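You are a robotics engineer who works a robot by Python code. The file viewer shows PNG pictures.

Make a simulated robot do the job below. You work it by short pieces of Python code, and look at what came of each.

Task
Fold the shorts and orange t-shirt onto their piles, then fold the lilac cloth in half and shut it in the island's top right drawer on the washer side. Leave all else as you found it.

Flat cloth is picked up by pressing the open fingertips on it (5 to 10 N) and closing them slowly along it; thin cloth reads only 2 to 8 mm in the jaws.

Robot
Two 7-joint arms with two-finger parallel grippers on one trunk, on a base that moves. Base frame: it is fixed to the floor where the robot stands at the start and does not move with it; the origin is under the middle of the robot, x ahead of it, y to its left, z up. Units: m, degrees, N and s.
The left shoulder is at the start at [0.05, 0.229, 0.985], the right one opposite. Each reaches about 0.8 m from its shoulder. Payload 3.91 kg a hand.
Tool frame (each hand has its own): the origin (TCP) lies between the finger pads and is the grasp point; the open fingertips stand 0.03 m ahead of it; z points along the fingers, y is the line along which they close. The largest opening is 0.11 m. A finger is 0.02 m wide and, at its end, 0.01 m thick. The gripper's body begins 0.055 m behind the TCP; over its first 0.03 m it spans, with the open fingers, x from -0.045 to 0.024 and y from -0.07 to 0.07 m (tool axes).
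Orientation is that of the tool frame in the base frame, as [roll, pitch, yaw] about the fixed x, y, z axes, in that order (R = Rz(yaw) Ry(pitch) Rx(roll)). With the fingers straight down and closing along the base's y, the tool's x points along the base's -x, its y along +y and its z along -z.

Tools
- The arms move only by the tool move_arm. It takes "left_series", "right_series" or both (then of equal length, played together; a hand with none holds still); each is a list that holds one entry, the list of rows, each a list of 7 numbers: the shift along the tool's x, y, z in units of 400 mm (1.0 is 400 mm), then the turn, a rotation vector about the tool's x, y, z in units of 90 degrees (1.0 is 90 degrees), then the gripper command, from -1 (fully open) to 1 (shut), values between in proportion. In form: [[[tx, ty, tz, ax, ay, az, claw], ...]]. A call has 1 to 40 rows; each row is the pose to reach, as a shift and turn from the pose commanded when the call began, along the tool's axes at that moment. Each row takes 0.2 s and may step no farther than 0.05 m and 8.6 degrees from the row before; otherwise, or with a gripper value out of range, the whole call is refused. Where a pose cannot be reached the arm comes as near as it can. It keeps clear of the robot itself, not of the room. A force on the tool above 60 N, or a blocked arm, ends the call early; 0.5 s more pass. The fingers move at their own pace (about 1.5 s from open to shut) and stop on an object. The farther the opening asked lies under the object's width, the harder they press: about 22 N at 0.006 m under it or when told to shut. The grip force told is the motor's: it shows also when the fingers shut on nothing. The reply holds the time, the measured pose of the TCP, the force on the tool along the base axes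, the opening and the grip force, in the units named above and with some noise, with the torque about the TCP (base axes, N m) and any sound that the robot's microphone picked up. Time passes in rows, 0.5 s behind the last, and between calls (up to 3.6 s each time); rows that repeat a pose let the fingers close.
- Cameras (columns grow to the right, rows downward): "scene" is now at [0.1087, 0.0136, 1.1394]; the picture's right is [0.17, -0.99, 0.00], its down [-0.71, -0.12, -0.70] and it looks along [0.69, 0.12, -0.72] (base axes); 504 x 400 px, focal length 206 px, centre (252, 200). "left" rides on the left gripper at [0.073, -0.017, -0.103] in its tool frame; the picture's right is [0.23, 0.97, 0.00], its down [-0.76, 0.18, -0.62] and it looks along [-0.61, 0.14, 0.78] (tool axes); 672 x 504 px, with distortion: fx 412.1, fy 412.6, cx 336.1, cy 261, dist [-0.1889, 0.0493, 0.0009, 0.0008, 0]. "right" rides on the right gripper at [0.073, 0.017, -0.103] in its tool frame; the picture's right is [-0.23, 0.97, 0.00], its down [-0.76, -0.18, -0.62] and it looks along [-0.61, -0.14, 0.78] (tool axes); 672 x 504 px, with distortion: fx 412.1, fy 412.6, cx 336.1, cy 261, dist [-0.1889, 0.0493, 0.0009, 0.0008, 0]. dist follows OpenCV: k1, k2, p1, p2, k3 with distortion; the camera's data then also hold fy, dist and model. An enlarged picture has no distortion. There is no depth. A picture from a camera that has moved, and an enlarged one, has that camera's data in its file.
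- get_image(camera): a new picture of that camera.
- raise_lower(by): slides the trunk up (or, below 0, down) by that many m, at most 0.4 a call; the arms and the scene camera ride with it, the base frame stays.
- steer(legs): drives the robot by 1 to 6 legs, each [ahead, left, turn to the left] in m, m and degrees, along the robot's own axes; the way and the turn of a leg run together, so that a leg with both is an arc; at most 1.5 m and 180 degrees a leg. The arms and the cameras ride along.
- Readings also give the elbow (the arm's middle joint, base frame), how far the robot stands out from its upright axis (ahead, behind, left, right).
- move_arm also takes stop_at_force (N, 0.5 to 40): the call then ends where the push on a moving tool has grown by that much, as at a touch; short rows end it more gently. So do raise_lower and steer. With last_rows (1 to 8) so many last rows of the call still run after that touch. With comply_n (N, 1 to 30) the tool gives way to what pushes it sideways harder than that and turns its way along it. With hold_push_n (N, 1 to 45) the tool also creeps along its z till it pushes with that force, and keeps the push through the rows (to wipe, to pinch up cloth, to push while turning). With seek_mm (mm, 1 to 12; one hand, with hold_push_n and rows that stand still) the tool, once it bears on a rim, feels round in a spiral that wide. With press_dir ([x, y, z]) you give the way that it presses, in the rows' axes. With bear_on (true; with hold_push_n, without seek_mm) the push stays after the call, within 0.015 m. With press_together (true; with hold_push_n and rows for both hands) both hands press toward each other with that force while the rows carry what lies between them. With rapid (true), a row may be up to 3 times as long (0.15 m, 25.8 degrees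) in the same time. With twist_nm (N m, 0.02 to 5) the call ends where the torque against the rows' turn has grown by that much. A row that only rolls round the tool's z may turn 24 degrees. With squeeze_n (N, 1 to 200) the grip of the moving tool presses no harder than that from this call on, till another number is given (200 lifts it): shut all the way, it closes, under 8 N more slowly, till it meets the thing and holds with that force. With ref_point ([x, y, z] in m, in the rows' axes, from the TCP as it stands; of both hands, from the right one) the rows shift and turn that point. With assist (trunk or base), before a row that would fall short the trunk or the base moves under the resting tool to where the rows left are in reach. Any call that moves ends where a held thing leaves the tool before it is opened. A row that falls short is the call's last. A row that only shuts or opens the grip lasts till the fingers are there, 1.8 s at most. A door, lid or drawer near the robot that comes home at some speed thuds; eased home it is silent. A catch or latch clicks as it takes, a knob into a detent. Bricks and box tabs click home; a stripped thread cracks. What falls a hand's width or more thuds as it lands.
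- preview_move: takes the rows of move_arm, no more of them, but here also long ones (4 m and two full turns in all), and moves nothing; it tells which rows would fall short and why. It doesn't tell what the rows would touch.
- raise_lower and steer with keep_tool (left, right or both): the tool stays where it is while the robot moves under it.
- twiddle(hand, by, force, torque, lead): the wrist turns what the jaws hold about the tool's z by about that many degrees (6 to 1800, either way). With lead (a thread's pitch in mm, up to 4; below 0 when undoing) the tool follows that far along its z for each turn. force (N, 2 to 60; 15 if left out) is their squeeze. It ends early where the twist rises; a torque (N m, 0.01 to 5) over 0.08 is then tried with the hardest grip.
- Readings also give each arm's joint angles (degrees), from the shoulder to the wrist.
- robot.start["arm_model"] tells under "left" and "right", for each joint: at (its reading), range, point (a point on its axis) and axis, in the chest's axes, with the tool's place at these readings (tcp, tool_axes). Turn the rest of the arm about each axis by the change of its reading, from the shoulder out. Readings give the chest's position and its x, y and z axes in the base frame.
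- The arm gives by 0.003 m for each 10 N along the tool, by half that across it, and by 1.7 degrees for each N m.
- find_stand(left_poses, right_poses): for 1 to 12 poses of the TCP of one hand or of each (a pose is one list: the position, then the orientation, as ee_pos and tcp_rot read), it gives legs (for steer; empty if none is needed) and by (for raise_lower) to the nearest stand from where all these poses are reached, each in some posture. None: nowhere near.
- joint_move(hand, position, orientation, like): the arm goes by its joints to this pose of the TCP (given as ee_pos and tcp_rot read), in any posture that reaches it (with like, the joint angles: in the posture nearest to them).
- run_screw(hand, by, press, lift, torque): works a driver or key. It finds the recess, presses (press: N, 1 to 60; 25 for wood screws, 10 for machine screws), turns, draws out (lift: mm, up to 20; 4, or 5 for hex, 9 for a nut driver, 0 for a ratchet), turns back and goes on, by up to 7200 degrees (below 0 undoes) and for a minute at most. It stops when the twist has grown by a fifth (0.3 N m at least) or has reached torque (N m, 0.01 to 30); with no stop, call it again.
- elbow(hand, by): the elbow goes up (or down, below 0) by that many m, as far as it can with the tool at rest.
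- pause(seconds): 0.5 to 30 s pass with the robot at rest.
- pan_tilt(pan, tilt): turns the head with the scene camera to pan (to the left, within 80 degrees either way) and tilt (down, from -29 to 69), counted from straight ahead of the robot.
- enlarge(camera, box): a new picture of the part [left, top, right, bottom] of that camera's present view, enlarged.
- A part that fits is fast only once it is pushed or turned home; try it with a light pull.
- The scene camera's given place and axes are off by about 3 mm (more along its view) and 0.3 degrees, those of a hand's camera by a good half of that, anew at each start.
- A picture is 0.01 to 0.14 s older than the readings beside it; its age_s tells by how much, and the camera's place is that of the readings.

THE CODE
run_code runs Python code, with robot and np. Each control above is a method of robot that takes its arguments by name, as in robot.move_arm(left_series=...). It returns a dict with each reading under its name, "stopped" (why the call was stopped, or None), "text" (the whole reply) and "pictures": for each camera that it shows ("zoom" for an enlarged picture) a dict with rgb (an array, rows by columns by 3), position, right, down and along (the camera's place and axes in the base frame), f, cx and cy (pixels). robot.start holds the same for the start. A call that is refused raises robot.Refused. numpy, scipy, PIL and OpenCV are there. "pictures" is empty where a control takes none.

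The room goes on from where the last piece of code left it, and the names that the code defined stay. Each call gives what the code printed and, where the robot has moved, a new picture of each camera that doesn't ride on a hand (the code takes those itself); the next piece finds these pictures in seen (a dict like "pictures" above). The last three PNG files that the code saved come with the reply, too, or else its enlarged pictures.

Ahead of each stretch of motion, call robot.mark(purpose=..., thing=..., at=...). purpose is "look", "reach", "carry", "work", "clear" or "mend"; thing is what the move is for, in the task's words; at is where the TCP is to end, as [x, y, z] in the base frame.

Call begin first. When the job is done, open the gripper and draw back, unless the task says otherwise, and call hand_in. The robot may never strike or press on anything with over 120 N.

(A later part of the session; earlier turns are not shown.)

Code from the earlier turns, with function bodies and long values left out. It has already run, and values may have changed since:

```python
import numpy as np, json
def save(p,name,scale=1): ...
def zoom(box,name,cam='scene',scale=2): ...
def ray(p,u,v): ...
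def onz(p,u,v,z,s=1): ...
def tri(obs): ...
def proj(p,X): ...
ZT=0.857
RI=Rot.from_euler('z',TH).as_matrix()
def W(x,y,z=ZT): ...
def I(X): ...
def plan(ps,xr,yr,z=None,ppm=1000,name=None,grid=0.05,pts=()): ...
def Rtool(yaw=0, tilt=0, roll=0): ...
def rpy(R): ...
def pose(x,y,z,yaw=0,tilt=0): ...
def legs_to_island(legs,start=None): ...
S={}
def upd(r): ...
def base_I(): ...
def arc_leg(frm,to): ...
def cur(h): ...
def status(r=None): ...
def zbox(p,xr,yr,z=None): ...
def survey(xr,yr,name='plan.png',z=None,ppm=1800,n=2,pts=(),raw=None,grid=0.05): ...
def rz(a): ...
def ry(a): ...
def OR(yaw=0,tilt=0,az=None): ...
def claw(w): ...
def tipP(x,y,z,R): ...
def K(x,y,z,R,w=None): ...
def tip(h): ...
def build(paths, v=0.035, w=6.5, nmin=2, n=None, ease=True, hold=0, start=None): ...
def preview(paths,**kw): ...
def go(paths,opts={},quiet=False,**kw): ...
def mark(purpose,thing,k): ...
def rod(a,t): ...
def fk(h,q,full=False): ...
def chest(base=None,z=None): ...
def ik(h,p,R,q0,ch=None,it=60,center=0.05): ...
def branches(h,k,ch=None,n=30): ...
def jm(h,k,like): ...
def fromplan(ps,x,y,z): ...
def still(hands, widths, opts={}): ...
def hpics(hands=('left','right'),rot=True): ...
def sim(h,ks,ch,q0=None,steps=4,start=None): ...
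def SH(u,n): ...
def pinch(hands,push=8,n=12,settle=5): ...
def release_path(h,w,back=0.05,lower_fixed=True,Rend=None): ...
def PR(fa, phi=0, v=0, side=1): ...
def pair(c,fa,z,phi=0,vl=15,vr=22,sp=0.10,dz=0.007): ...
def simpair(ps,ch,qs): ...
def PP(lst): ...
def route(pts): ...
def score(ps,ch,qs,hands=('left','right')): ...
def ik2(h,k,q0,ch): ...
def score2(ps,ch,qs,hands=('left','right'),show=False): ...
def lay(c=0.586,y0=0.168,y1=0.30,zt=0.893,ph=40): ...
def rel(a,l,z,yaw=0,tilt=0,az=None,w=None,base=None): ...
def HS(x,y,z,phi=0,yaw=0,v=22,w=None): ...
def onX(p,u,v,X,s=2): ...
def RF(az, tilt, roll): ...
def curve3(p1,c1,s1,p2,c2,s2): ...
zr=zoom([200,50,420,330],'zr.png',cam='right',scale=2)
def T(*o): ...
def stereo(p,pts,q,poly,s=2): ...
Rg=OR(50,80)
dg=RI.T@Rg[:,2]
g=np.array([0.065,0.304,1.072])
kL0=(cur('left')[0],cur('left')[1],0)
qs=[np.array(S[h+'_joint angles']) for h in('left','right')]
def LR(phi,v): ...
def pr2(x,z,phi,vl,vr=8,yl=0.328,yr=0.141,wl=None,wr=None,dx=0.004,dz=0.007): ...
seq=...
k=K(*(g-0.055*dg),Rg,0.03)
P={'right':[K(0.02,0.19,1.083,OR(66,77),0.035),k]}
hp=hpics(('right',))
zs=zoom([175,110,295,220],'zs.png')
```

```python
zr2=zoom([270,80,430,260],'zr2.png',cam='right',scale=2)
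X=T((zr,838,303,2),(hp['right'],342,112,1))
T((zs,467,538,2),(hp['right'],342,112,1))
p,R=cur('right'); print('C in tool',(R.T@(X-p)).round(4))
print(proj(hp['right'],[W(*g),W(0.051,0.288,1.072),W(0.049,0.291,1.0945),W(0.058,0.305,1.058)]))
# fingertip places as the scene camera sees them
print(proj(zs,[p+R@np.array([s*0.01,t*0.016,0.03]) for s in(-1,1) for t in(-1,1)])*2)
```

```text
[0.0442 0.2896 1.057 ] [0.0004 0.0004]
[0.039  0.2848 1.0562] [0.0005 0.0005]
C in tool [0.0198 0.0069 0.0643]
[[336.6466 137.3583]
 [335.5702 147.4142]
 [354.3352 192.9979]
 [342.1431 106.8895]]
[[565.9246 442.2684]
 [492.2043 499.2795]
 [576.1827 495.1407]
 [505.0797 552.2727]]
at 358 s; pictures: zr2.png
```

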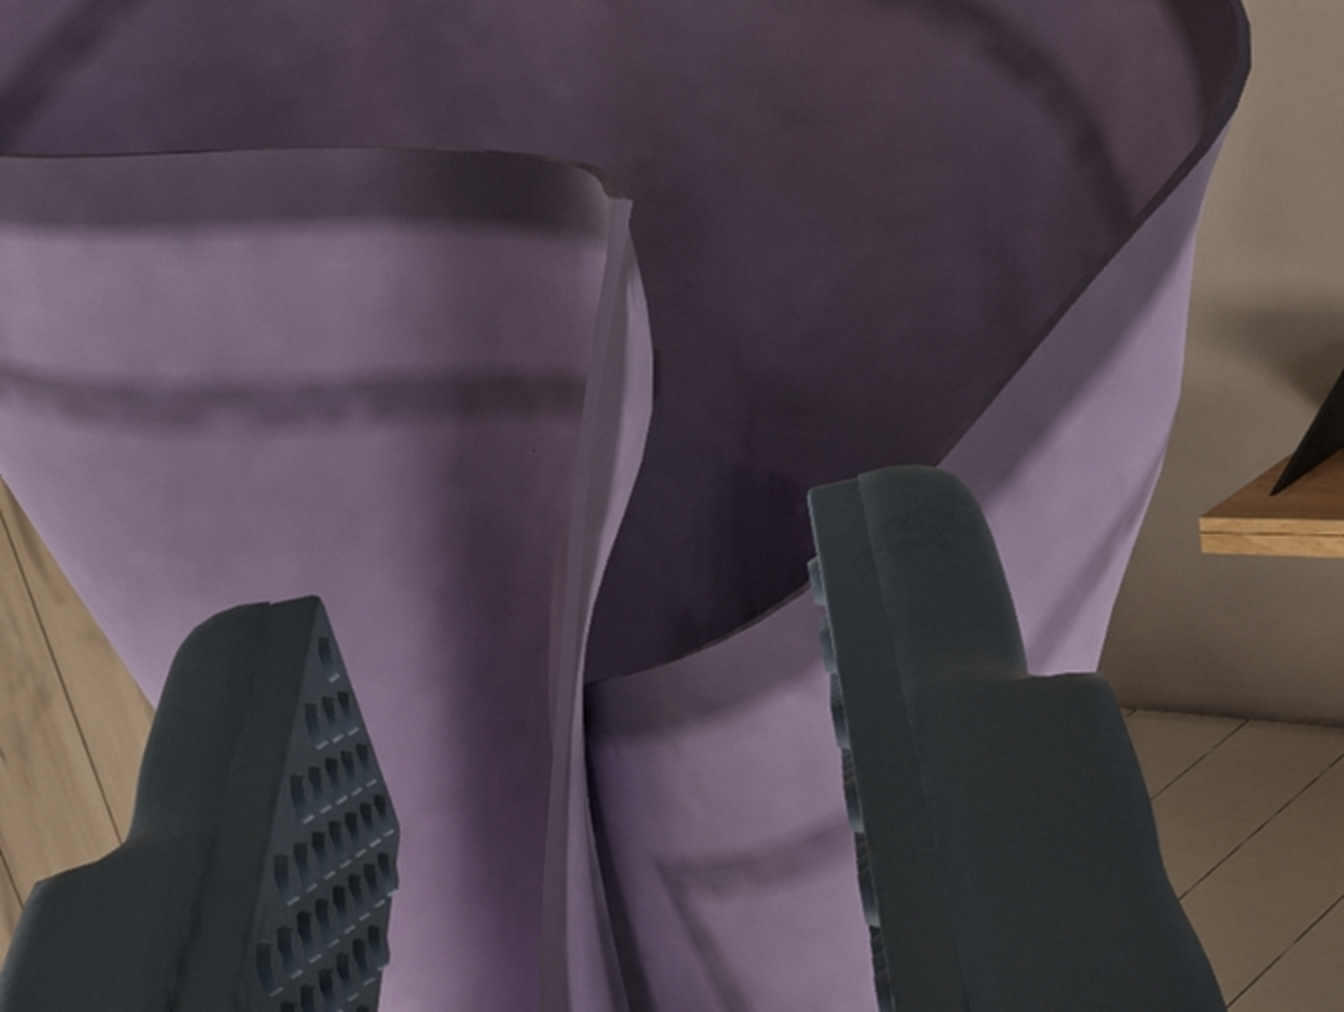

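```python
p,R=cur('right'); k=(p+R@np.array([0.001,0.003,0.058]),R,0.028)
mark('reach','second corner of the lilac cloth',k)
r=go({'right':[k]},quiet=True,v=0.02)
hq=hpics(('right',))
r=still(['right'],[0.0,0.0]); status(r)
hp=hpics(('right',)); save(hq['right'],'before.png')
zs=zoom([175,110,295,220],'zs.png')
```

```text
t 360.4 base [-0.4    0.234 -0.2  ] chest z 1.2471 stands [0.54, 0.3, 0.36, 0.44]
left [0.0803 0.2891 1.2796] z [ 0.  0. -1.] x [-0.34 -0.94 -0.  ] F [ 0.3  0.8 -0.2] w 0.002 gf 21.8 q [119.7, 16.0, -93.6, 73.1, 116.1, -102.5, 129.4] elb [-0.09  0.53  1.4 ]
right [0.0455 0.2851 1.0768] z [ 0.63  0.75 -0.17] x [-0.11 -0.13 -0.99] F [ 0.2  0.3 -0.1] w 0.002 gf 22.2 q [85.7, 30.9, -113.9, 120.8, 155.7, 43.4, -70.9] elb [-0.08 -0.14  1.22]
at 361 s; pictures: scene, right.png, before.png, zs.png
```

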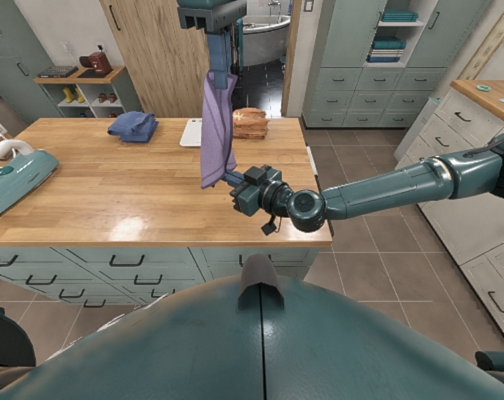

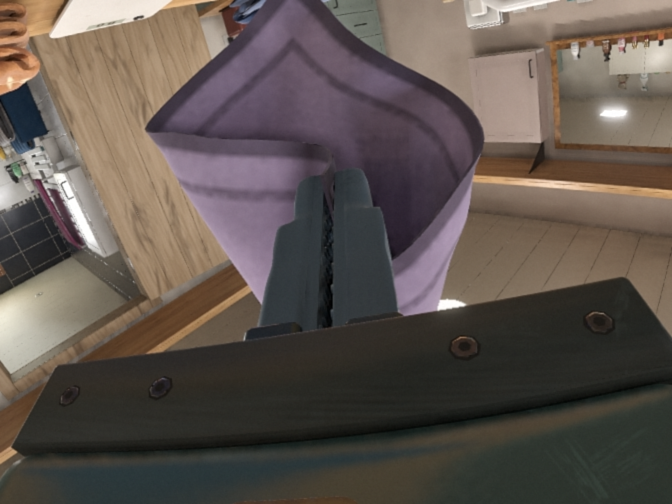

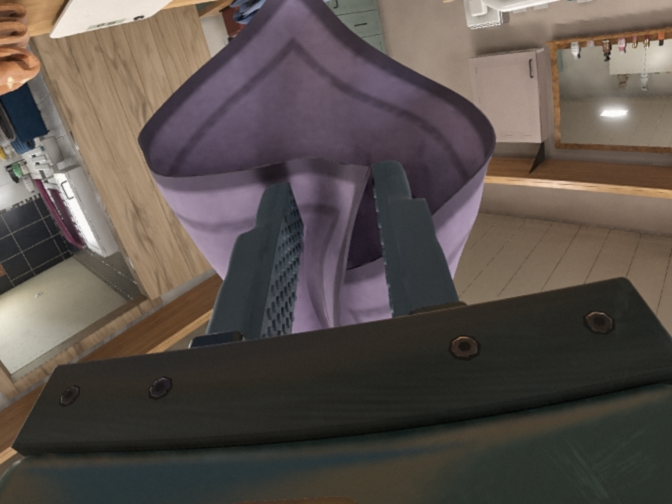

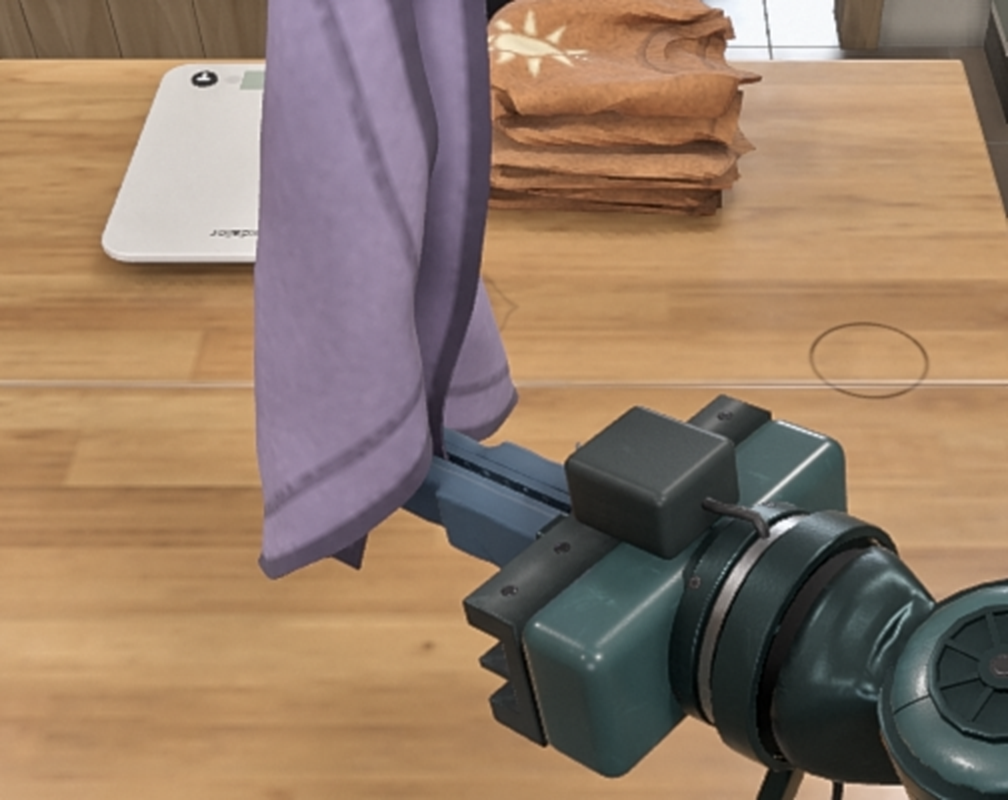

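```python
zr3=zoom([275,130,395,230],'zr3.png',cam='right',scale=2)
zs3=zoom([210,150,250,190],'zs3.png')
zl3=zoom([235,40,425,220],'zl3.png',cam='left',scale=2)
```

```text
at 361 s; pictures: zr3.png, zs3.png, zl3.png
```

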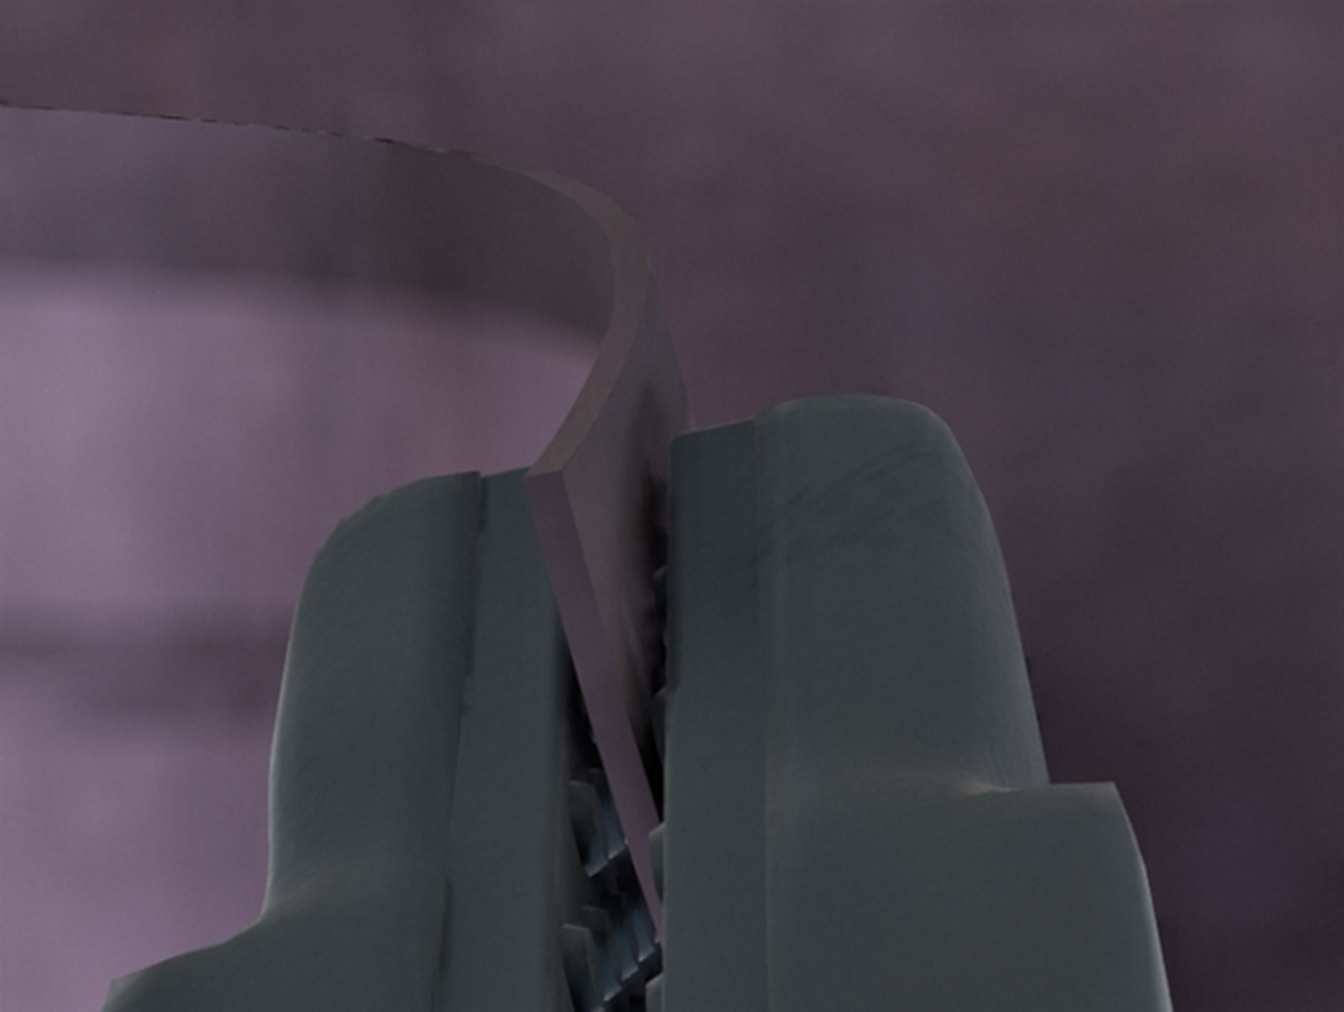

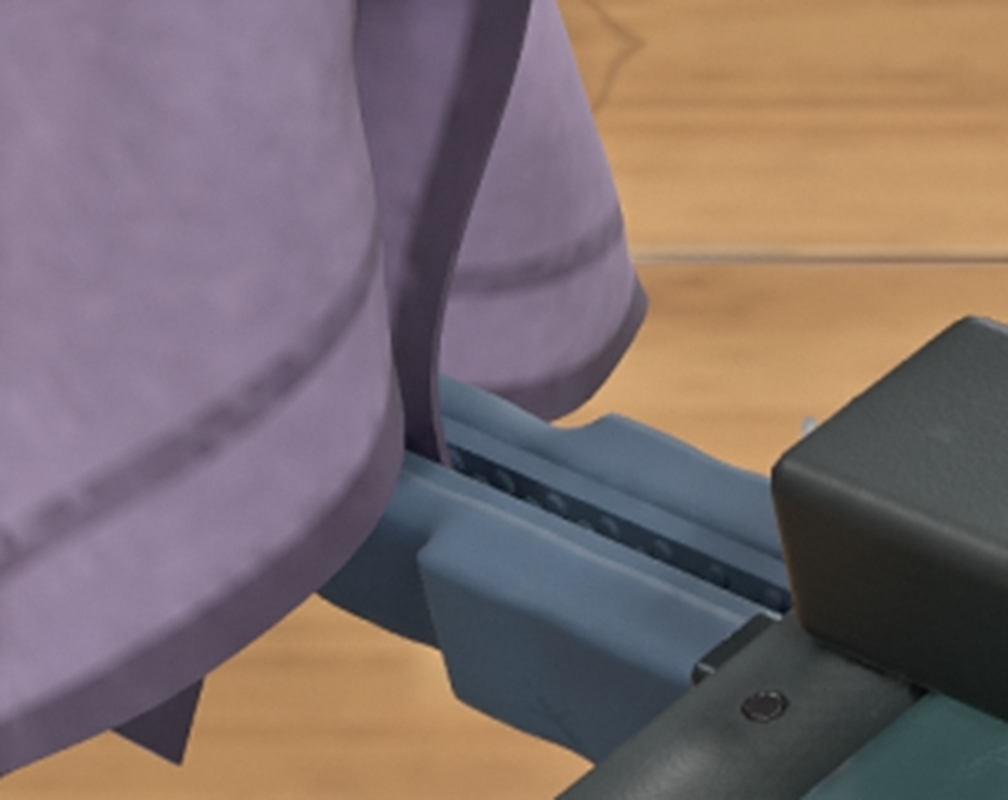

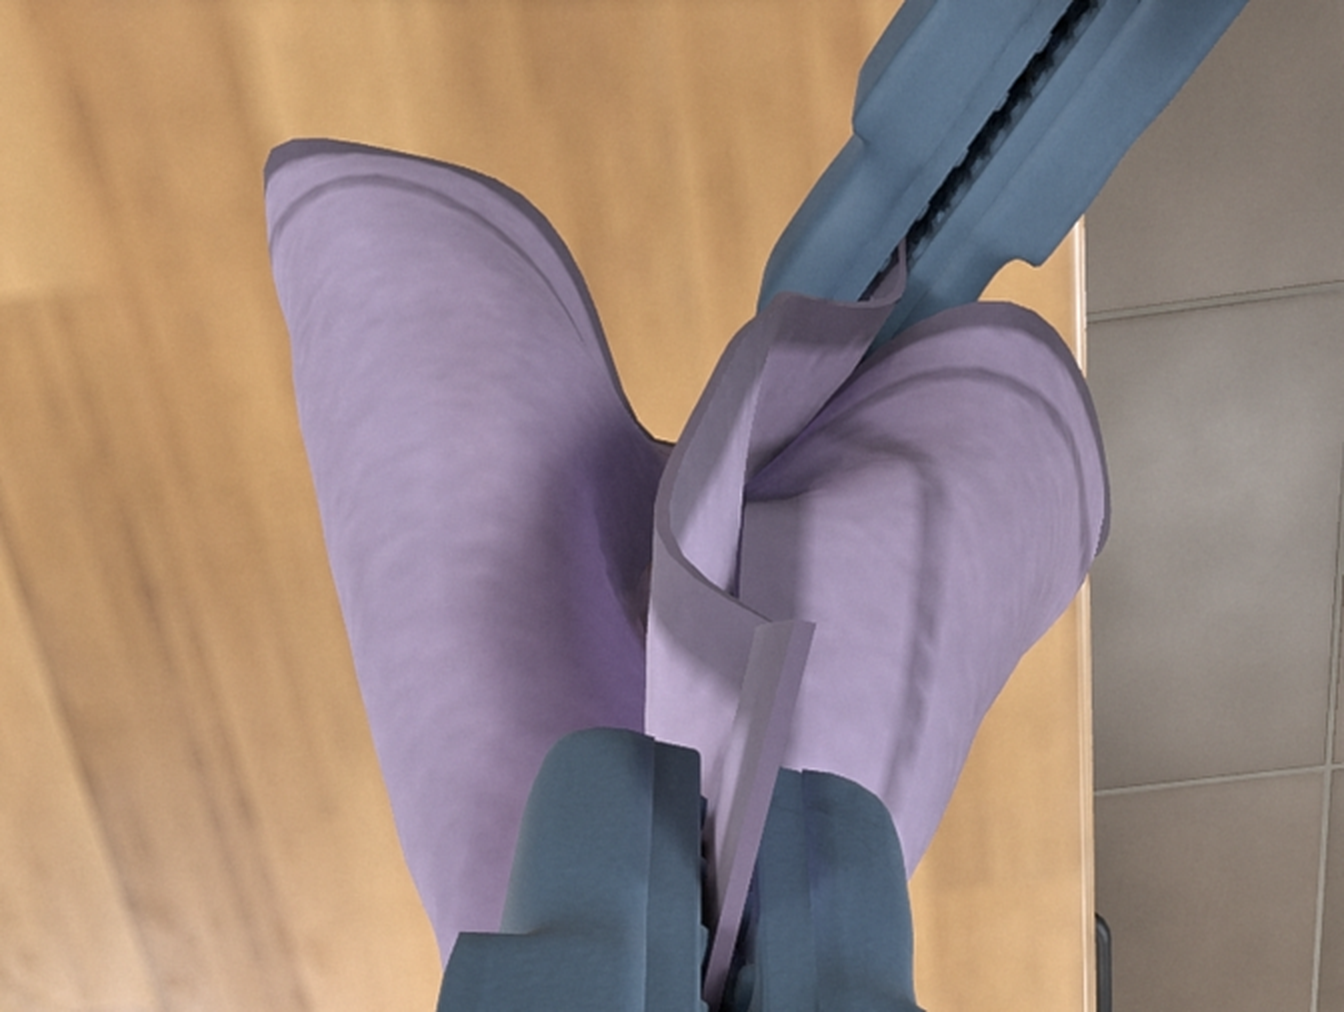

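```python
L=[]
for s in (0.25,0.5,0.75,1.0):
    th=np.radians(-6+96*s); d=0.176+0.004*s
    c=np.array([0.072,0.298,1.16])*(1-s)+np.array([-0.02,0.237,1.095])*s
    dv=np.array([-0.016*(1-s)+0.004*s,-d*np.sin(th),-d*np.cos(th)])
    L.append((K(*(c-dv/2),OR(70+20*s,80*s,-90)),K(*(c+dv/2),OR(50+40*s,80-74*s))))
P=PP(L); preview(P)
mark('work','spread the lilac cloth between both hands',L[-1][0])
r=go(P,hold=1)
zs=zoom([185,130,325,270],'zs.png'); hp=hpics()
```

```text
15 rows; every row is in reach
t 365.6 base [-0.4    0.234 -0.2  ] chest z 1.2476 stands [0.44, 0.3, 0.58, 0.43]
left [-0.023   0.3575  1.1009] z [ 0.   -0.98 -0.18] x [ 0.   -0.18  0.98] F [ 0.4 -0.1  0.6] w 0.002 gf 22.0 q [57.6, 69.6, -74.5, 116.7, 157.3, -42.4, 88.7] elb [-0.24  0.75  1.18]
right [-0.0173  0.1434  1.1244] z [-0.    0.11 -0.99] x [ 0.   -0.99 -0.11] F [ 0.6 -0.  -0.9] w 0.002 gf 21.8 q [131.9, 28.9, -125.4, 115.7, 122.4, -60.4, -22.5] elb [-0.13 -0.13  1.43]
at 367 s; pictures: scene, zs.png, left.png, right.png
```

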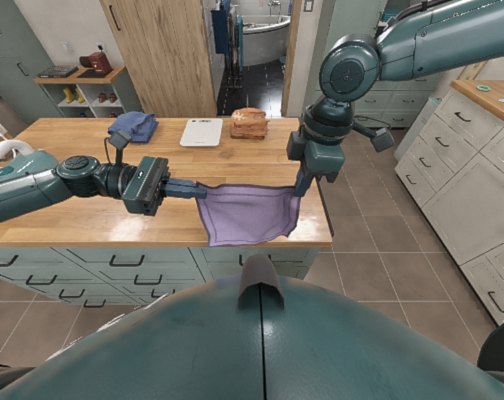

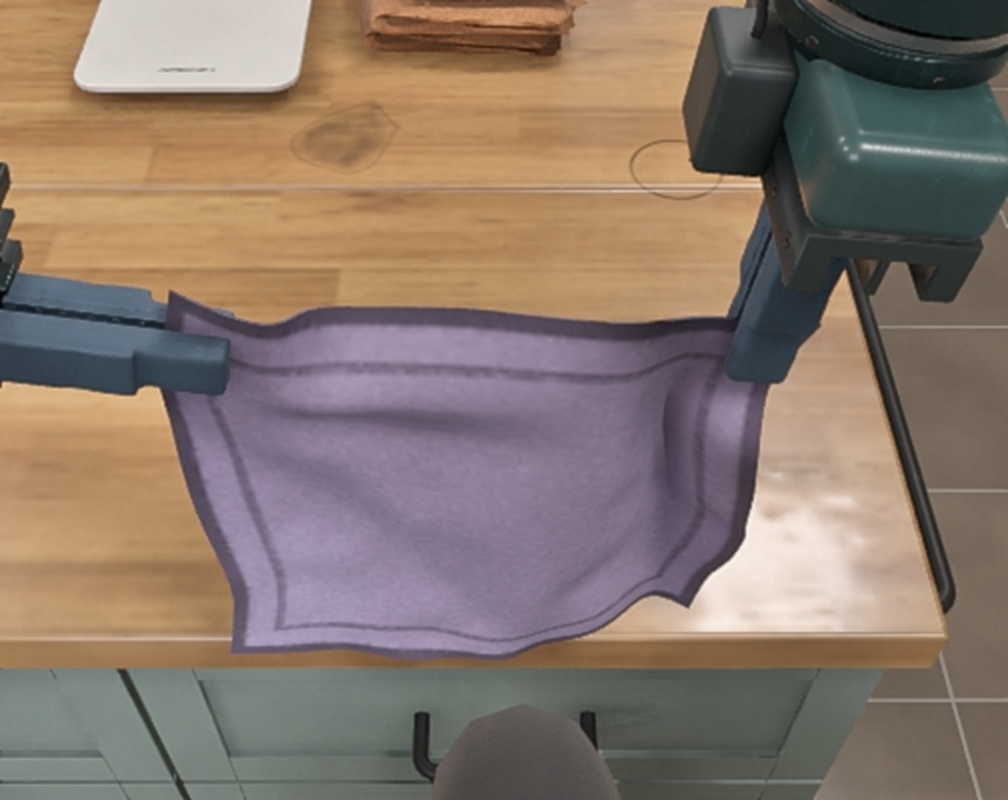

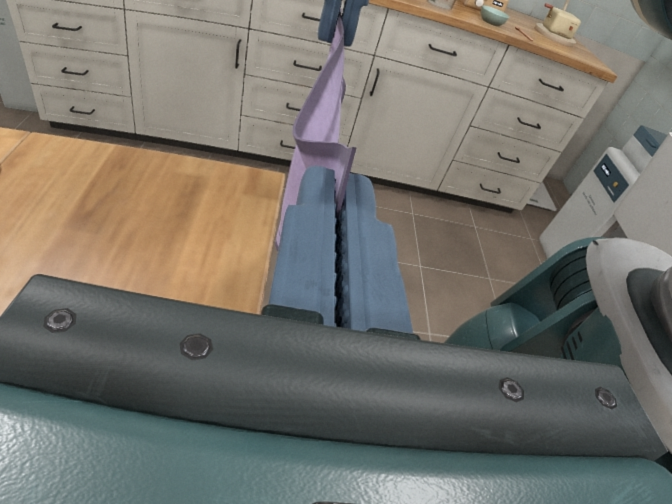

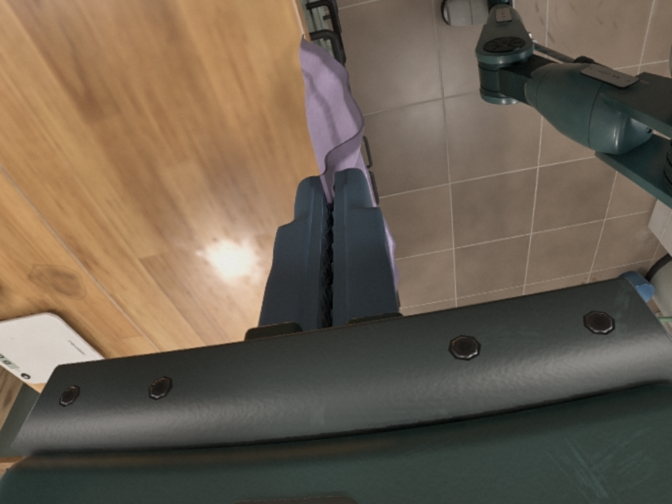

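```python
print('D'); Dc=T((zs,690,605,2),(hp['right'],302,38,1))
print('A'); Ac=T((zs,169,291,2),(hp['left'],355,148,1))
for n,uv in dict(A=(169,291),B=(232,652),D=(690,605),C=(820,327),tipL=(228,365),tipR=(755,380),mid=(500,657)).items():
    print(n,[I(onX(zs,*uv,x,2)).round(3) for x in (-0.035,-0.02,0.0)])
print('edge',[I(onz(zs,u,v,ZT,2)).round(4) for u,v in [(20,638),(700,635),(942,633)]],ZT)
print(tip('left'),tip('right'))
```

```text
D
[-0.0003  0.1377  0.8929] [0.0027 0.0027]
A
[-0.0216  0.3388  1.1242] [0.0015 0.0015]
A [array([-0.43 ,  0.662,  1.139]), array([-0.414,  0.662,  1.125]), array([-0.392,  0.662,  1.105])]
B [array([-0.423,  0.68 ,  0.907]), array([-0.407,  0.681,  0.878]), array([-0.385,  0.683,  0.841])]
D [array([-0.494,  0.488,  0.949]), array([-0.481,  0.478,  0.923]), array([-0.465,  0.465,  0.889])]
C [array([-0.5  ,  0.471,  1.123]), array([-0.488,  0.46 ,  1.107]), array([-0.472,  0.445,  1.086])]
tipL [array([-0.434,  0.65 ,  1.105]), array([-0.418,  0.65 ,  1.088]), array([-0.397,  0.649,  1.066])]
tipR [array([-0.494,  0.486,  1.098]), array([-0.482,  0.476,  1.08 ]), array([-0.466,  0.462,  1.057])]
mid [array([-0.465,  0.565,  0.902]), array([-0.452,  0.559,  0.873]), array([-0.433,  0.552,  0.835])]
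edge [array([-0.0008,  0.473 ,  0.857 ]), array([0.0008, 0.1257, 0.857 ]), array([0.0019, 0.0017, 0.857 ])] 0.857
[-0.0229  0.328   1.0955] [-0.0173  0.1466  1.0946]
at 367 s; pictures: none, as the robot has not moved
```

```python
def top(x,h,phi,vl=80,vr=6,yl=0.329,yr=0.146,wl=None,wr=None,ex=0.005,ez=0.002):
    # x,h: place of the held hem; fingertips lie 0.029 (left) and 0.016 (right) down the cloth from it
    u=np.array([np.sin(np.radians(phi)),-np.cos(np.radians(phi))])
    a=np.array([x,ZT+h])+0.029*u; b=np.array([x+ex,ZT+h+ez])+0.016*u
    return K(a[0],yl,a[1],LR(phi,vl),wl),K(b[0],yr,b[1],PR(-90,phi,vr,-1),wr)
L=[top(-0.042,0.225,0),top(-0.035,0.178,0),top(0.02,0.168,-5),top(0.07,0.145,-10),top(0.12,0.112,-12,78)]
P=PP(L); preview(P,v=0.022)
mark('work','lay the lower half of the lilac cloth on the counter',L[-1][0])
r=go(P,v=0.022)
zs=zoom([185,150,325,280],'zs.png'); hp=hpics()
```

```text
15 rows; every row is in reach
t 371.0 base [-0.4    0.234 -0.2  ] chest z 1.2478 stands [0.62, 0.3, 0.46, 0.37]
left [0.1156 0.3568 0.9469] z [-0.05 -0.98 -0.2 ] x [ 0.2  -0.21  0.96] F [ 0.4 -0.6  0.5] w 0.002 gf 21.4 q [46.4, 35.0, -59.8, 60.6, 141.3, -70.1, 90.5] elb [-0.15  0.63  1.07]
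right [0.1275 0.1432 0.9848] z [-0.21  0.1  -0.97] x [-0.02 -0.99 -0.1 ] F [-0.2  0.2 -0.5] w 0.002 gf 22.1 q [97.1, 15.2, -119.9, 65.1, 122.4, -73.0, -49.7] elb [-0.05 -0.06  1.27]
at 371 s; pictures: scene, zs.png, left.png, right.png
```

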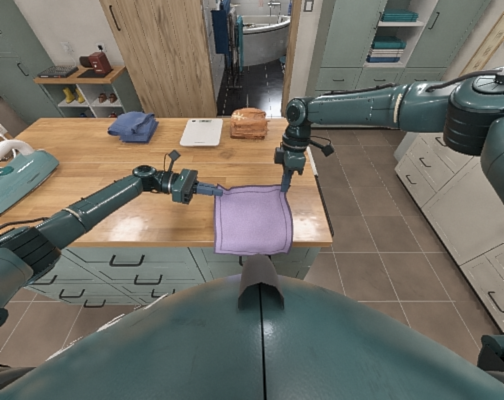

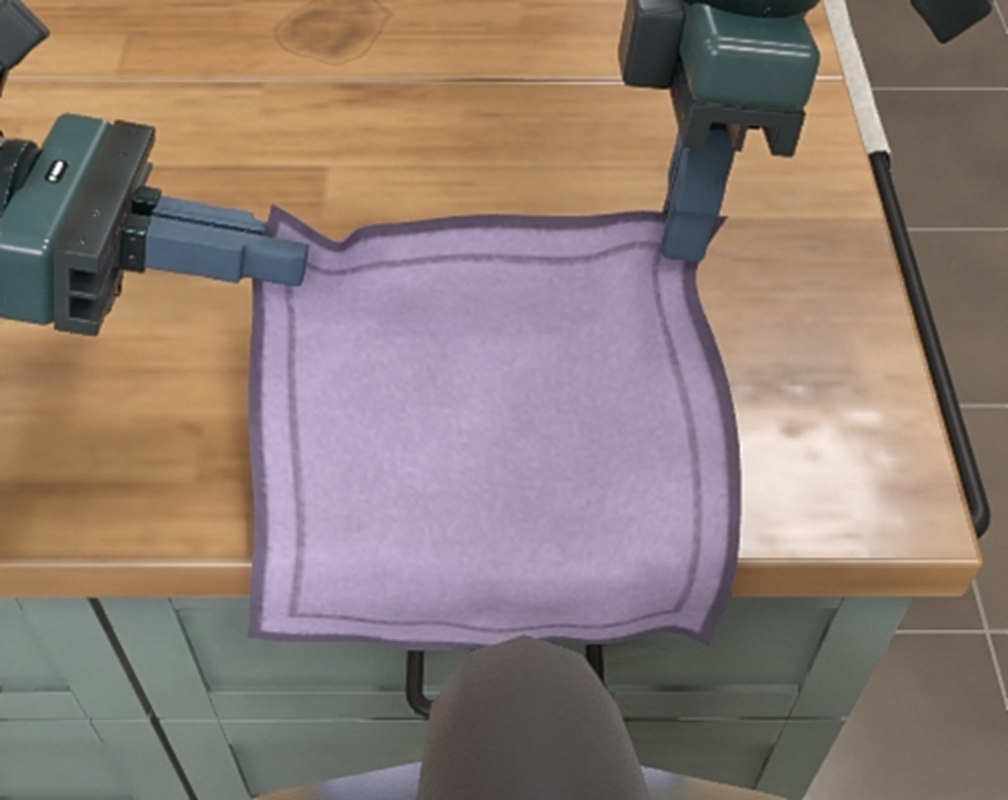

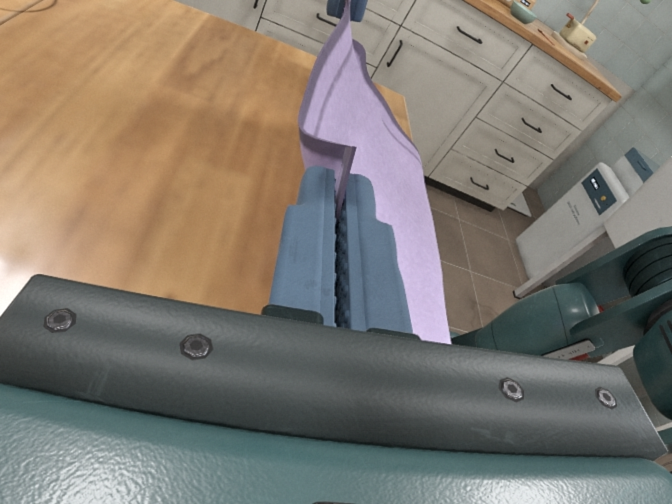

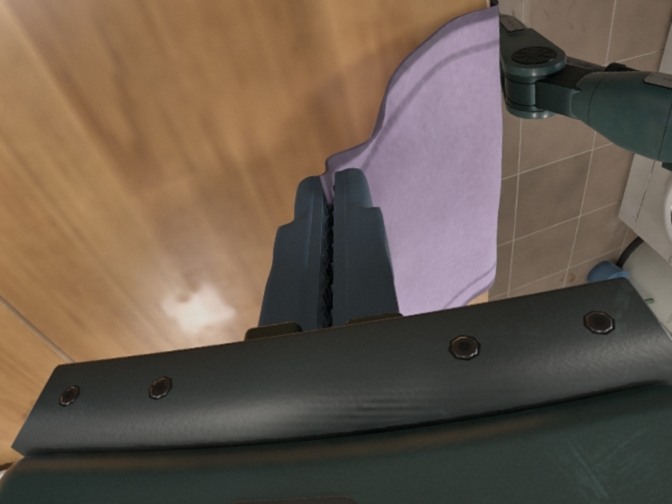

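```python
for uv in [(249,636),(708,644),(380,643)]:
    print([ (z,I(onz(zs,*uv,ZT-z,2))[:2].round(3)) for z in (0,0.01,0.02,0.03,0.04,0.05)])
print('inner line',[ (z,I(onz(zs,292,615,ZT-z,2))[:2].round(3)) for z in (0,0.01,0.02,0.03)])
print('counter lower edge',onX(zs,150,597,0.0))
print('sides at edge',I(onz(zs,253,562,ZT,2)),I(onz(zs,738,560,ZT,2)))
print(curve3(hp['right'],[(497,8),(470,14),(440,30),(405,60),(388,90),(378,125)],1,zs,[(249,636),(253,560),(250,450),(250,350),(255,290)],2).round(3))
```

```text
[(0, array([-0.037,  0.343])), (0.01, array([-0.033,  0.345])), (0.02, array([-0.028,  0.347])), (0.03, array([-0.023,  0.349])), (0.04, array([-0.018,  0.351])), (0.05, array([-0.014,  0.353]))]
[(0, array([-0.041,  0.134])), (0.01, array([-0.037,  0.132])), (0.02, array([-0.032,  0.13 ])), (0.03, array([-0.027,  0.128])), (0.04, array([-0.023,  0.126])), (0.05, array([-0.018,  0.124]))]
[(0, array([-0.041,  0.283])), (0.01, array([-0.036,  0.284])), (0.02, array([-0.031,  0.284])), (0.03, array([-0.027,  0.285])), (0.04, array([-0.022,  0.286])), (0.05, array([-0.017,  0.287]))]
inner line [(0, array([-0.027,  0.324])), (0.01, array([-0.022,  0.326])), (0.02, array([-0.017,  0.327])), (0.03, array([-0.012,  0.329]))]
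counter lower edge [0.     0.4011 0.8221]
sides at edge [0.0003 0.3452 0.857 ] [0.0013 0.1147 0.857 ]
[[-0.036  0.245  0.813  0.104]
 [-0.025  0.251  0.789  0.103]
 [-0.011  0.263  0.754  0.099]
 [ 0.01   0.288  0.699  0.086]
 [ 0.026  0.313  0.66   0.071]
 [ 0.04   0.34   0.636  0.05 ]]
at 371 s; pictures: none, as the robot has not moved
```

```python
L=[top(0.155,0.087,-14,73,yl=0.327,yr=0.141)]
P=PP(L)
mark('work','fold the lilac cloth in half',L[-1][0])
r=go(P,v=0.015,quiet=True)
zs=zoom([185,150,325,280],'zs.png')
print(tip('left'),tip('right'))
```

```text
[0.1481 0.3274 0.9159] [0.1562 0.1407 0.9296]
at 373 s; pictures: scene, zs.png
```

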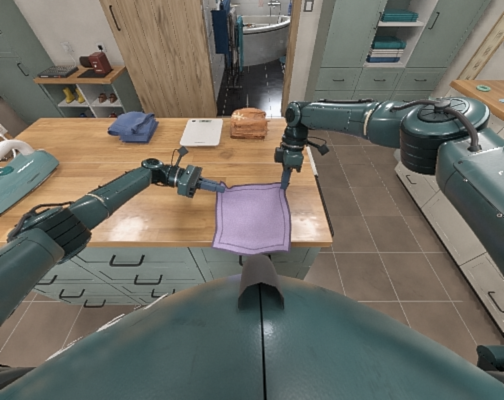

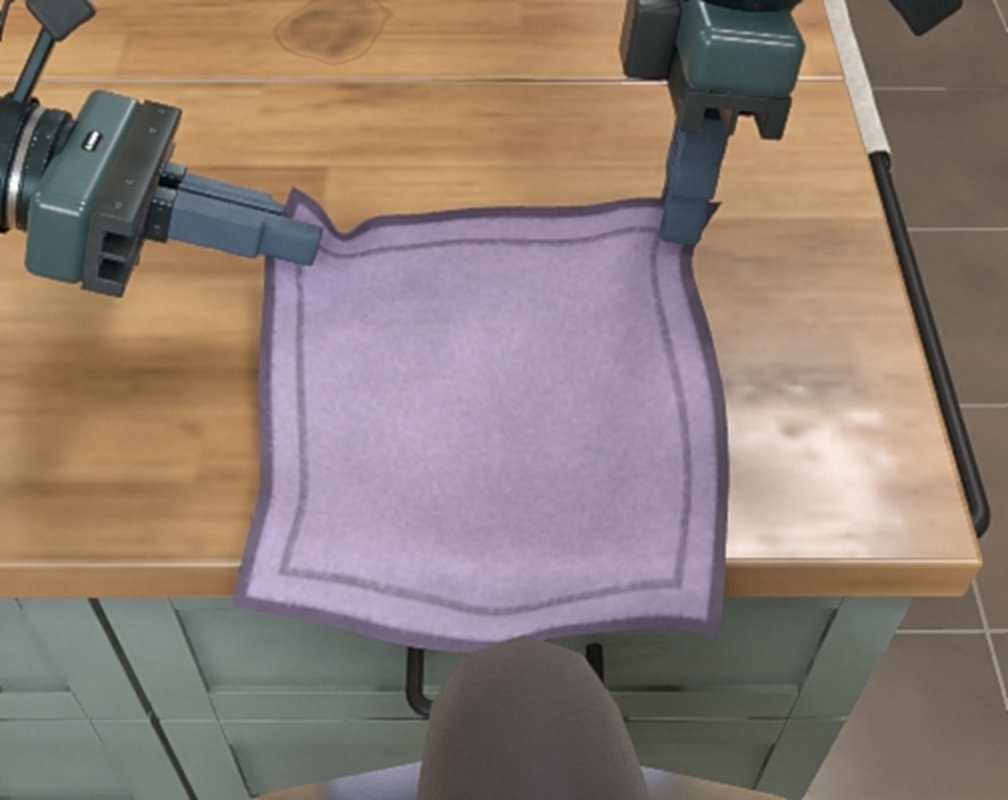

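```python
L=[top(0.105,0.097,3,72,yl=0.327,yr=0.141),top(0.045,0.085,25,68,yl=0.327,yr=0.141,ex=0.002),top(0.0,0.062,43,63,yl=0.327,yr=0.141,ex=0.0),top(-0.02,0.042,55,61,yl=0.327,yr=0.141,ex=-0.004)]
P=PP(L); preview(P,v=0.02)
mark('work','fold the lilac cloth in half',L[-1][0])
r=go(P,v=0.02)
zs=zoom([185,175,325,290],'zs.png'); hp=hpics()
```

```text
13 rows; every row is in reach
t 376.3 base [-0.4    0.234 -0.2  ] chest z 1.2476 stands [0.42, 0.3, 0.53, 0.44]
left [-0.0081  0.3538  0.8905] z [ 0.39 -0.88 -0.28] x [-0.72 -0.48  0.5 ] F [ 0.3 -1.1  0.6] w 0.002 gf 22.3 q [7.2, 50.1, -44.2, 103.7, 127.4, -24.9, 28.1] elb [-0.31  0.69  1.04]
right [-0.0358  0.139   0.9102] z [ 0.81  0.1  -0.57] x [ 0.08 -0.99 -0.06] F [0.5 1.  0.3] w 0.002 gf 22.4 q [71.3, 29.5, -128.2, 128.5, -7.1, -90.3, 32.0] elb [-0.09 -0.13  1.15]
at 376 s; pictures: scene, zs.png, left.png, right.png
```

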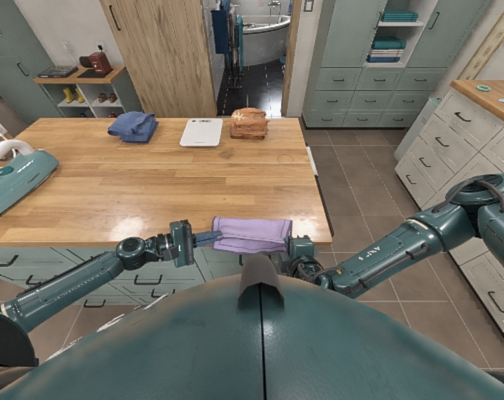

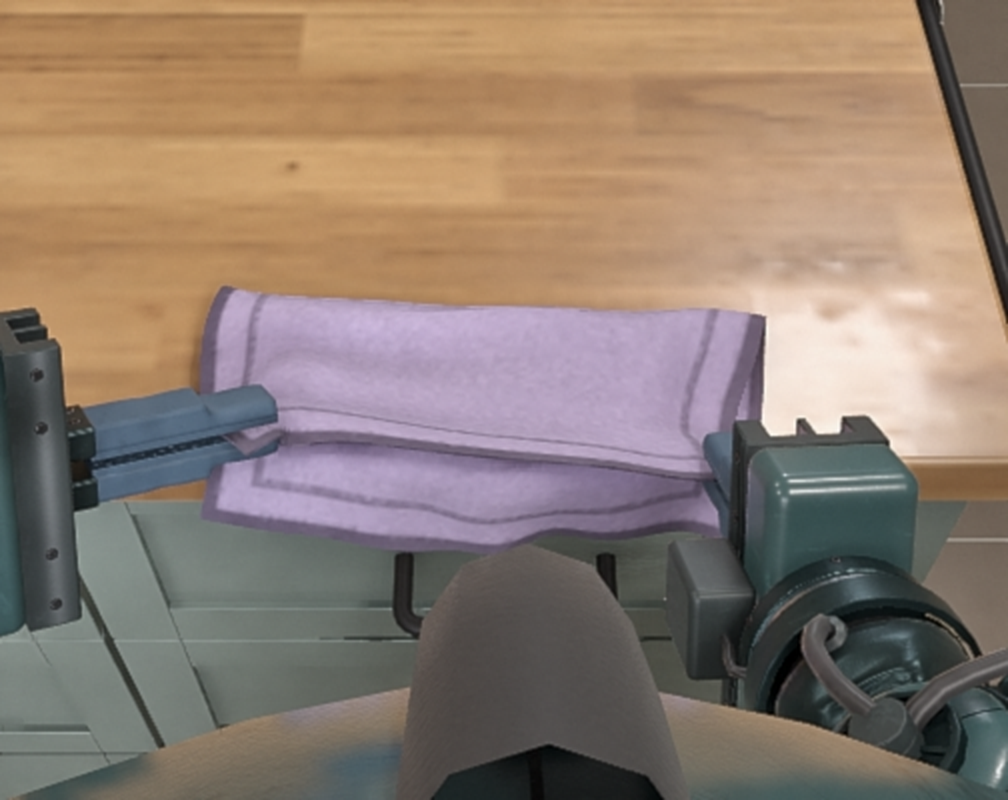

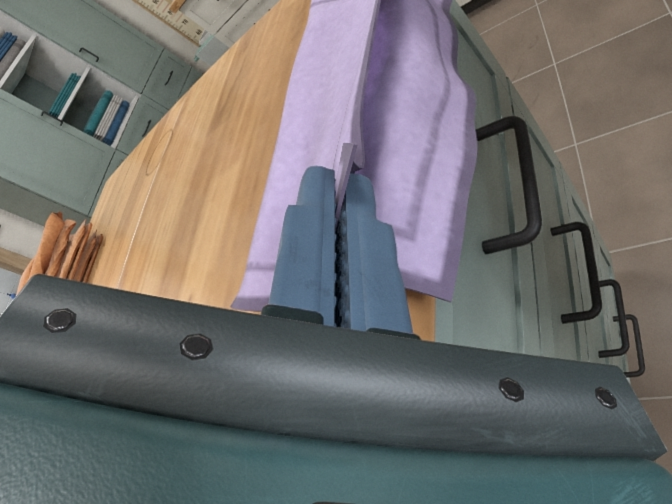

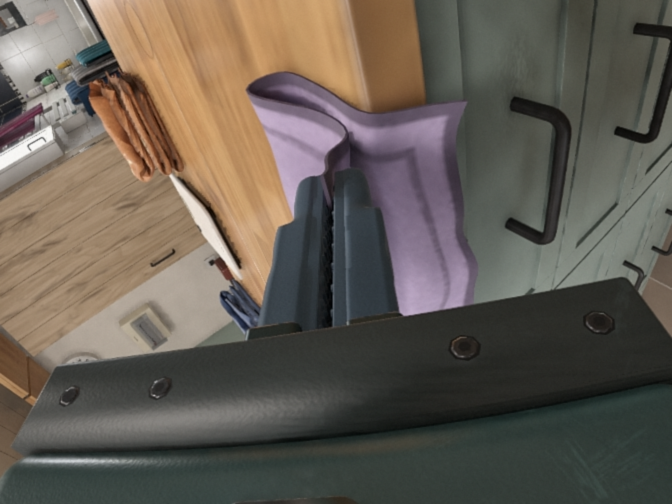

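```python
hl,hr=hp['left'],hp['right']
print('B'); Bc=T((zs,202,518,2),(hl,451,301,1))
print('A'); Ac=T((zs,225,436,2),(hl,348,144,1))
print('foldL'); FL=T((zs,222,287,2),(hl,232,305,1))
print('foldR'); FR=T((zs,765,316,2),(hr,247,89,1))
print('D', [I(onz(hr,466,102,z)).round(3) for z in (0.85,0.84,0.83,0.82,0.81)])
print('right side hem'); 
for uv in [(247,89),(262,77),(285,72),(320,87),(355,108),(372,113),(400,110),(430,104),(466,102)]:
    o,d=ray(hr,*uv); oi=I(o); di=RI.T@d; print(uv,(oi+di*(0.119-oi[1])/di[1]).round(3))
print('top side hem')
for uv in [(247,89),(270,99),(310,109),(335,118),(347,132),(330,152),(324,176)]:
    o,d=ray(hr,*uv); oi=I(o); di=RI.T@d; print(uv,(oi+di*(0.123-oi[1])/di[1]).round(3))
print('bottom hem',curve3(zs,[(202,518),(300,533),(400,548),(480,553),(560,533),(620,530),(690,533)],2,hl,[(451,301),(463,230),(477,140),(473,95),(455,68),(452,35),(447,10),(452,0)],1).round(3))
print('handle'); 
h1=T((hl,485,247,1),(hr,509,224,1)); h2=T((hl,476,134,1),(hr,513,104,1)); h3=T((hl,531,230,1),(hr,548,236,1)); h4=T((hl,518,124,1),(hr,562,122,1))
T((hl,485,247,1),(zs,404,556,2)); T((hr,513,104,1),(zs,605,556,2))
```

```text
B
[-0.0122  0.3556  0.8276] [0.0012 0.0012]
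A
[-0.0192  0.3332  0.9054] [0.0038 0.0038]
foldL
[0.0854 0.3543 0.8654] [0.0016 0.0016]
foldR
[0.0528 0.1145 0.8876] [0.0001 0.0001]
D [array([-0.038,  0.118,  0.85 ]), array([-0.029,  0.124,  0.84 ]), array([-0.02 ,  0.131,  0.83 ]), array([-0.012,  0.137,  0.82 ]), array([-0.003,  0.143,  0.81 ])]
right side hem
(247, 89) [0.066 0.119 0.883]
(262, 77) [0.073 0.119 0.871]
(285, 72) [0.064 0.119 0.862]
(320, 87) [0.027 0.119 0.866]
(355, 108) [-0.005  0.119  0.872]
(372, 113) [-0.014  0.119  0.871]
(400, 110) [-0.021  0.119  0.865]
(430, 104) [-0.027  0.119  0.856]
(466, 102) [-0.037  0.119  0.849]
top side hem
(247, 89) [0.078 0.123 0.878]
(270, 99) [0.051 0.123 0.879]
(310, 109) [0.021 0.123 0.876]
(335, 118) [0.003 0.123 0.876]
(347, 132) [-0.01   0.123  0.881]
(330, 152) [-0.016  0.123  0.893]
(324, 176) [-0.026  0.123  0.902]
bottom hem [[-0.012  0.356  0.828  0.001]
 [-0.006  0.316  0.803  0.   ]
 [-0.008  0.272  0.792  0.   ]
 [-0.023  0.236  0.82   0.   ]
 [ 0.084  0.19   0.618  0.   ]
 [ 0.122  0.147  0.542  0.   ]
 [-0.008  0.143  0.808  0.   ]]
handle
[0.0172 0.2831 0.7315] [0.0042 0.0042]
[0.0191 0.1821 0.7305] [0.0045 0.0045]
[-0.0155  0.2783  0.7294] [0.0033 0.0033]
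[-0.0146  0.1863  0.7277] [0.0044 0.0044]
[0.0224 0.2749 0.7142] [0.002 0.002]
[0.0128 0.175  0.7442] [0.0021 0.0021]
at 376 s; pictures: none, as the robot has not moved
```

```python
L=[top(0.03,0.075,35,66,yl=0.327,yr=0.141,ex=0.002),top(0.105,0.09,5,72,yl=0.327,yr=0.141),top(0.172,0.082,-14,73,yl=0.328,yr=0.141,ex=0.014)]
P=PP(L)
mark('mend','draw the lilac cloth farther onto the counter',L[-1][0])
r=go(P,v=0.025)
zs=zoom([185,150,325,280],'zs.png')
```

```text
t 379.6 base [-0.4    0.234 -0.2  ] chest z 1.248 stands [0.68, 0.3, 0.38, 0.3]
left [0.1671 0.3582 0.9196] z [-0.07 -0.96 -0.29] x [ 0.22 -0.29  0.93] F [ 0.9 -0.3  0. ] w 0.002 gf 21.5 q [55.9, 20.1, -62.0, 29.2, 136.5, -82.0, 84.8] elb [-0.1   0.55  1.09]
right [0.1894 0.1377 0.9546] z [-0.24  0.1  -0.97] x [-0.03 -0.99 -0.1 ] F [ 0.4  0.4 -0.5] w 0.002 gf 21.6 q [81.6, 0.3, -101.5, 23.0, 108.2, -88.5, -67.7] elb [-0.04  0.02  1.2 ]
at 380 s; pictures: scene, zs.png
```

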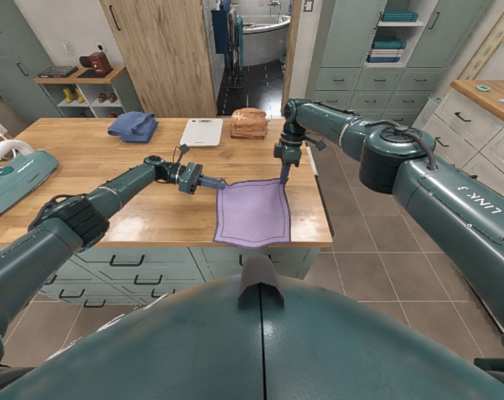

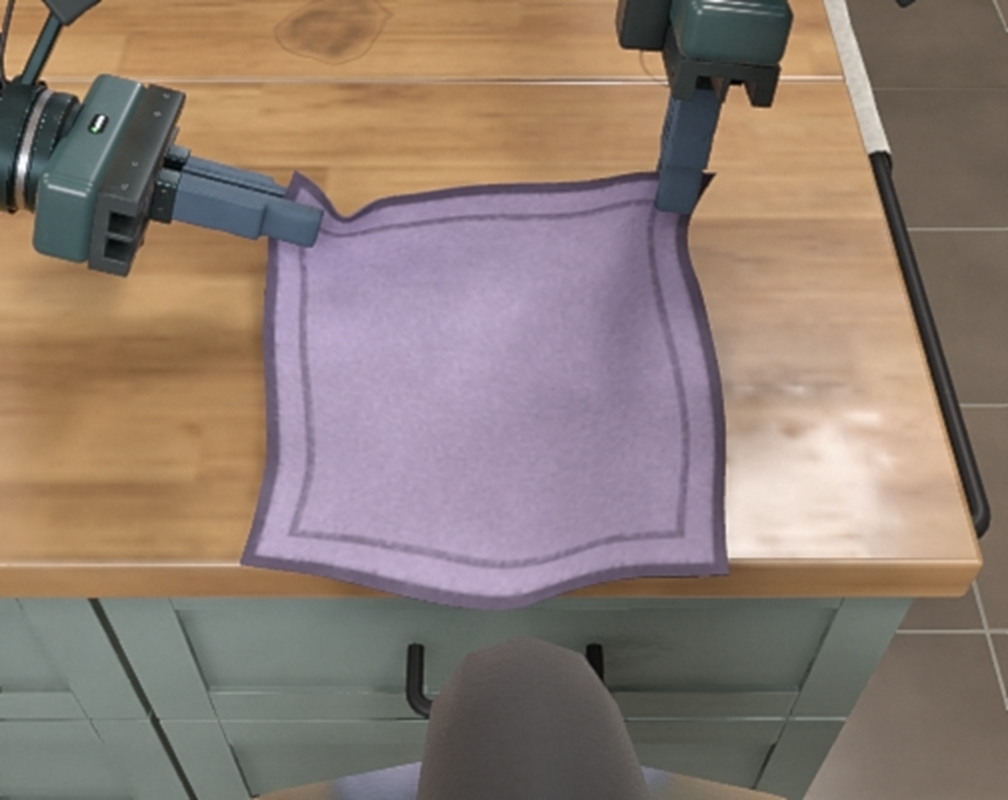

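```python
L=[top(0.12,0.095,3,72,yl=0.327,yr=0.141,ex=0.008),top(0.06,0.085,25,68,yl=0.327,yr=0.141,ex=0.002),top(0.015,0.062,43,62,yl=0.327,yr=0.141,ex=0.0),top(-0.008,0.042,55,58,yl=0.327,yr=0.141,ex=-0.002)]
P=PP(L)
mark('work','fold the lilac cloth in half',L[-1][0])
r=go(P,v=0.02)
zs=zoom([185,175,325,290],'zs.png'); hp=hpics()
```

```text
t 383.0 base [-0.4    0.234 -0.2  ] chest z 1.2474 stands [0.43, 0.3, 0.53, 0.44]
left [0.0031 0.3509 0.8924] z [ 0.44 -0.85 -0.3 ] x [-0.69 -0.53  0.5 ] F [ 0.3 -1.   0.8] w 0.002 gf 22.4 q [10.4, 50.9, -47.9, 104.7, 124.2, -19.5, 33.4] elb [-0.3   0.7   1.05]
right [-0.0217  0.1371  0.9086] z [ 0.81  0.11 -0.57] x [ 0.09 -0.99 -0.06] F [0.9 0.6 0.3] w 0.002 gf 21.6 q [72.5, 30.3, -127.9, 126.8, -6.6, -87.0, 31.9] elb [-0.09 -0.14  1.15]
at 383 s; pictures: scene, zs.png, left.png, right.png
```

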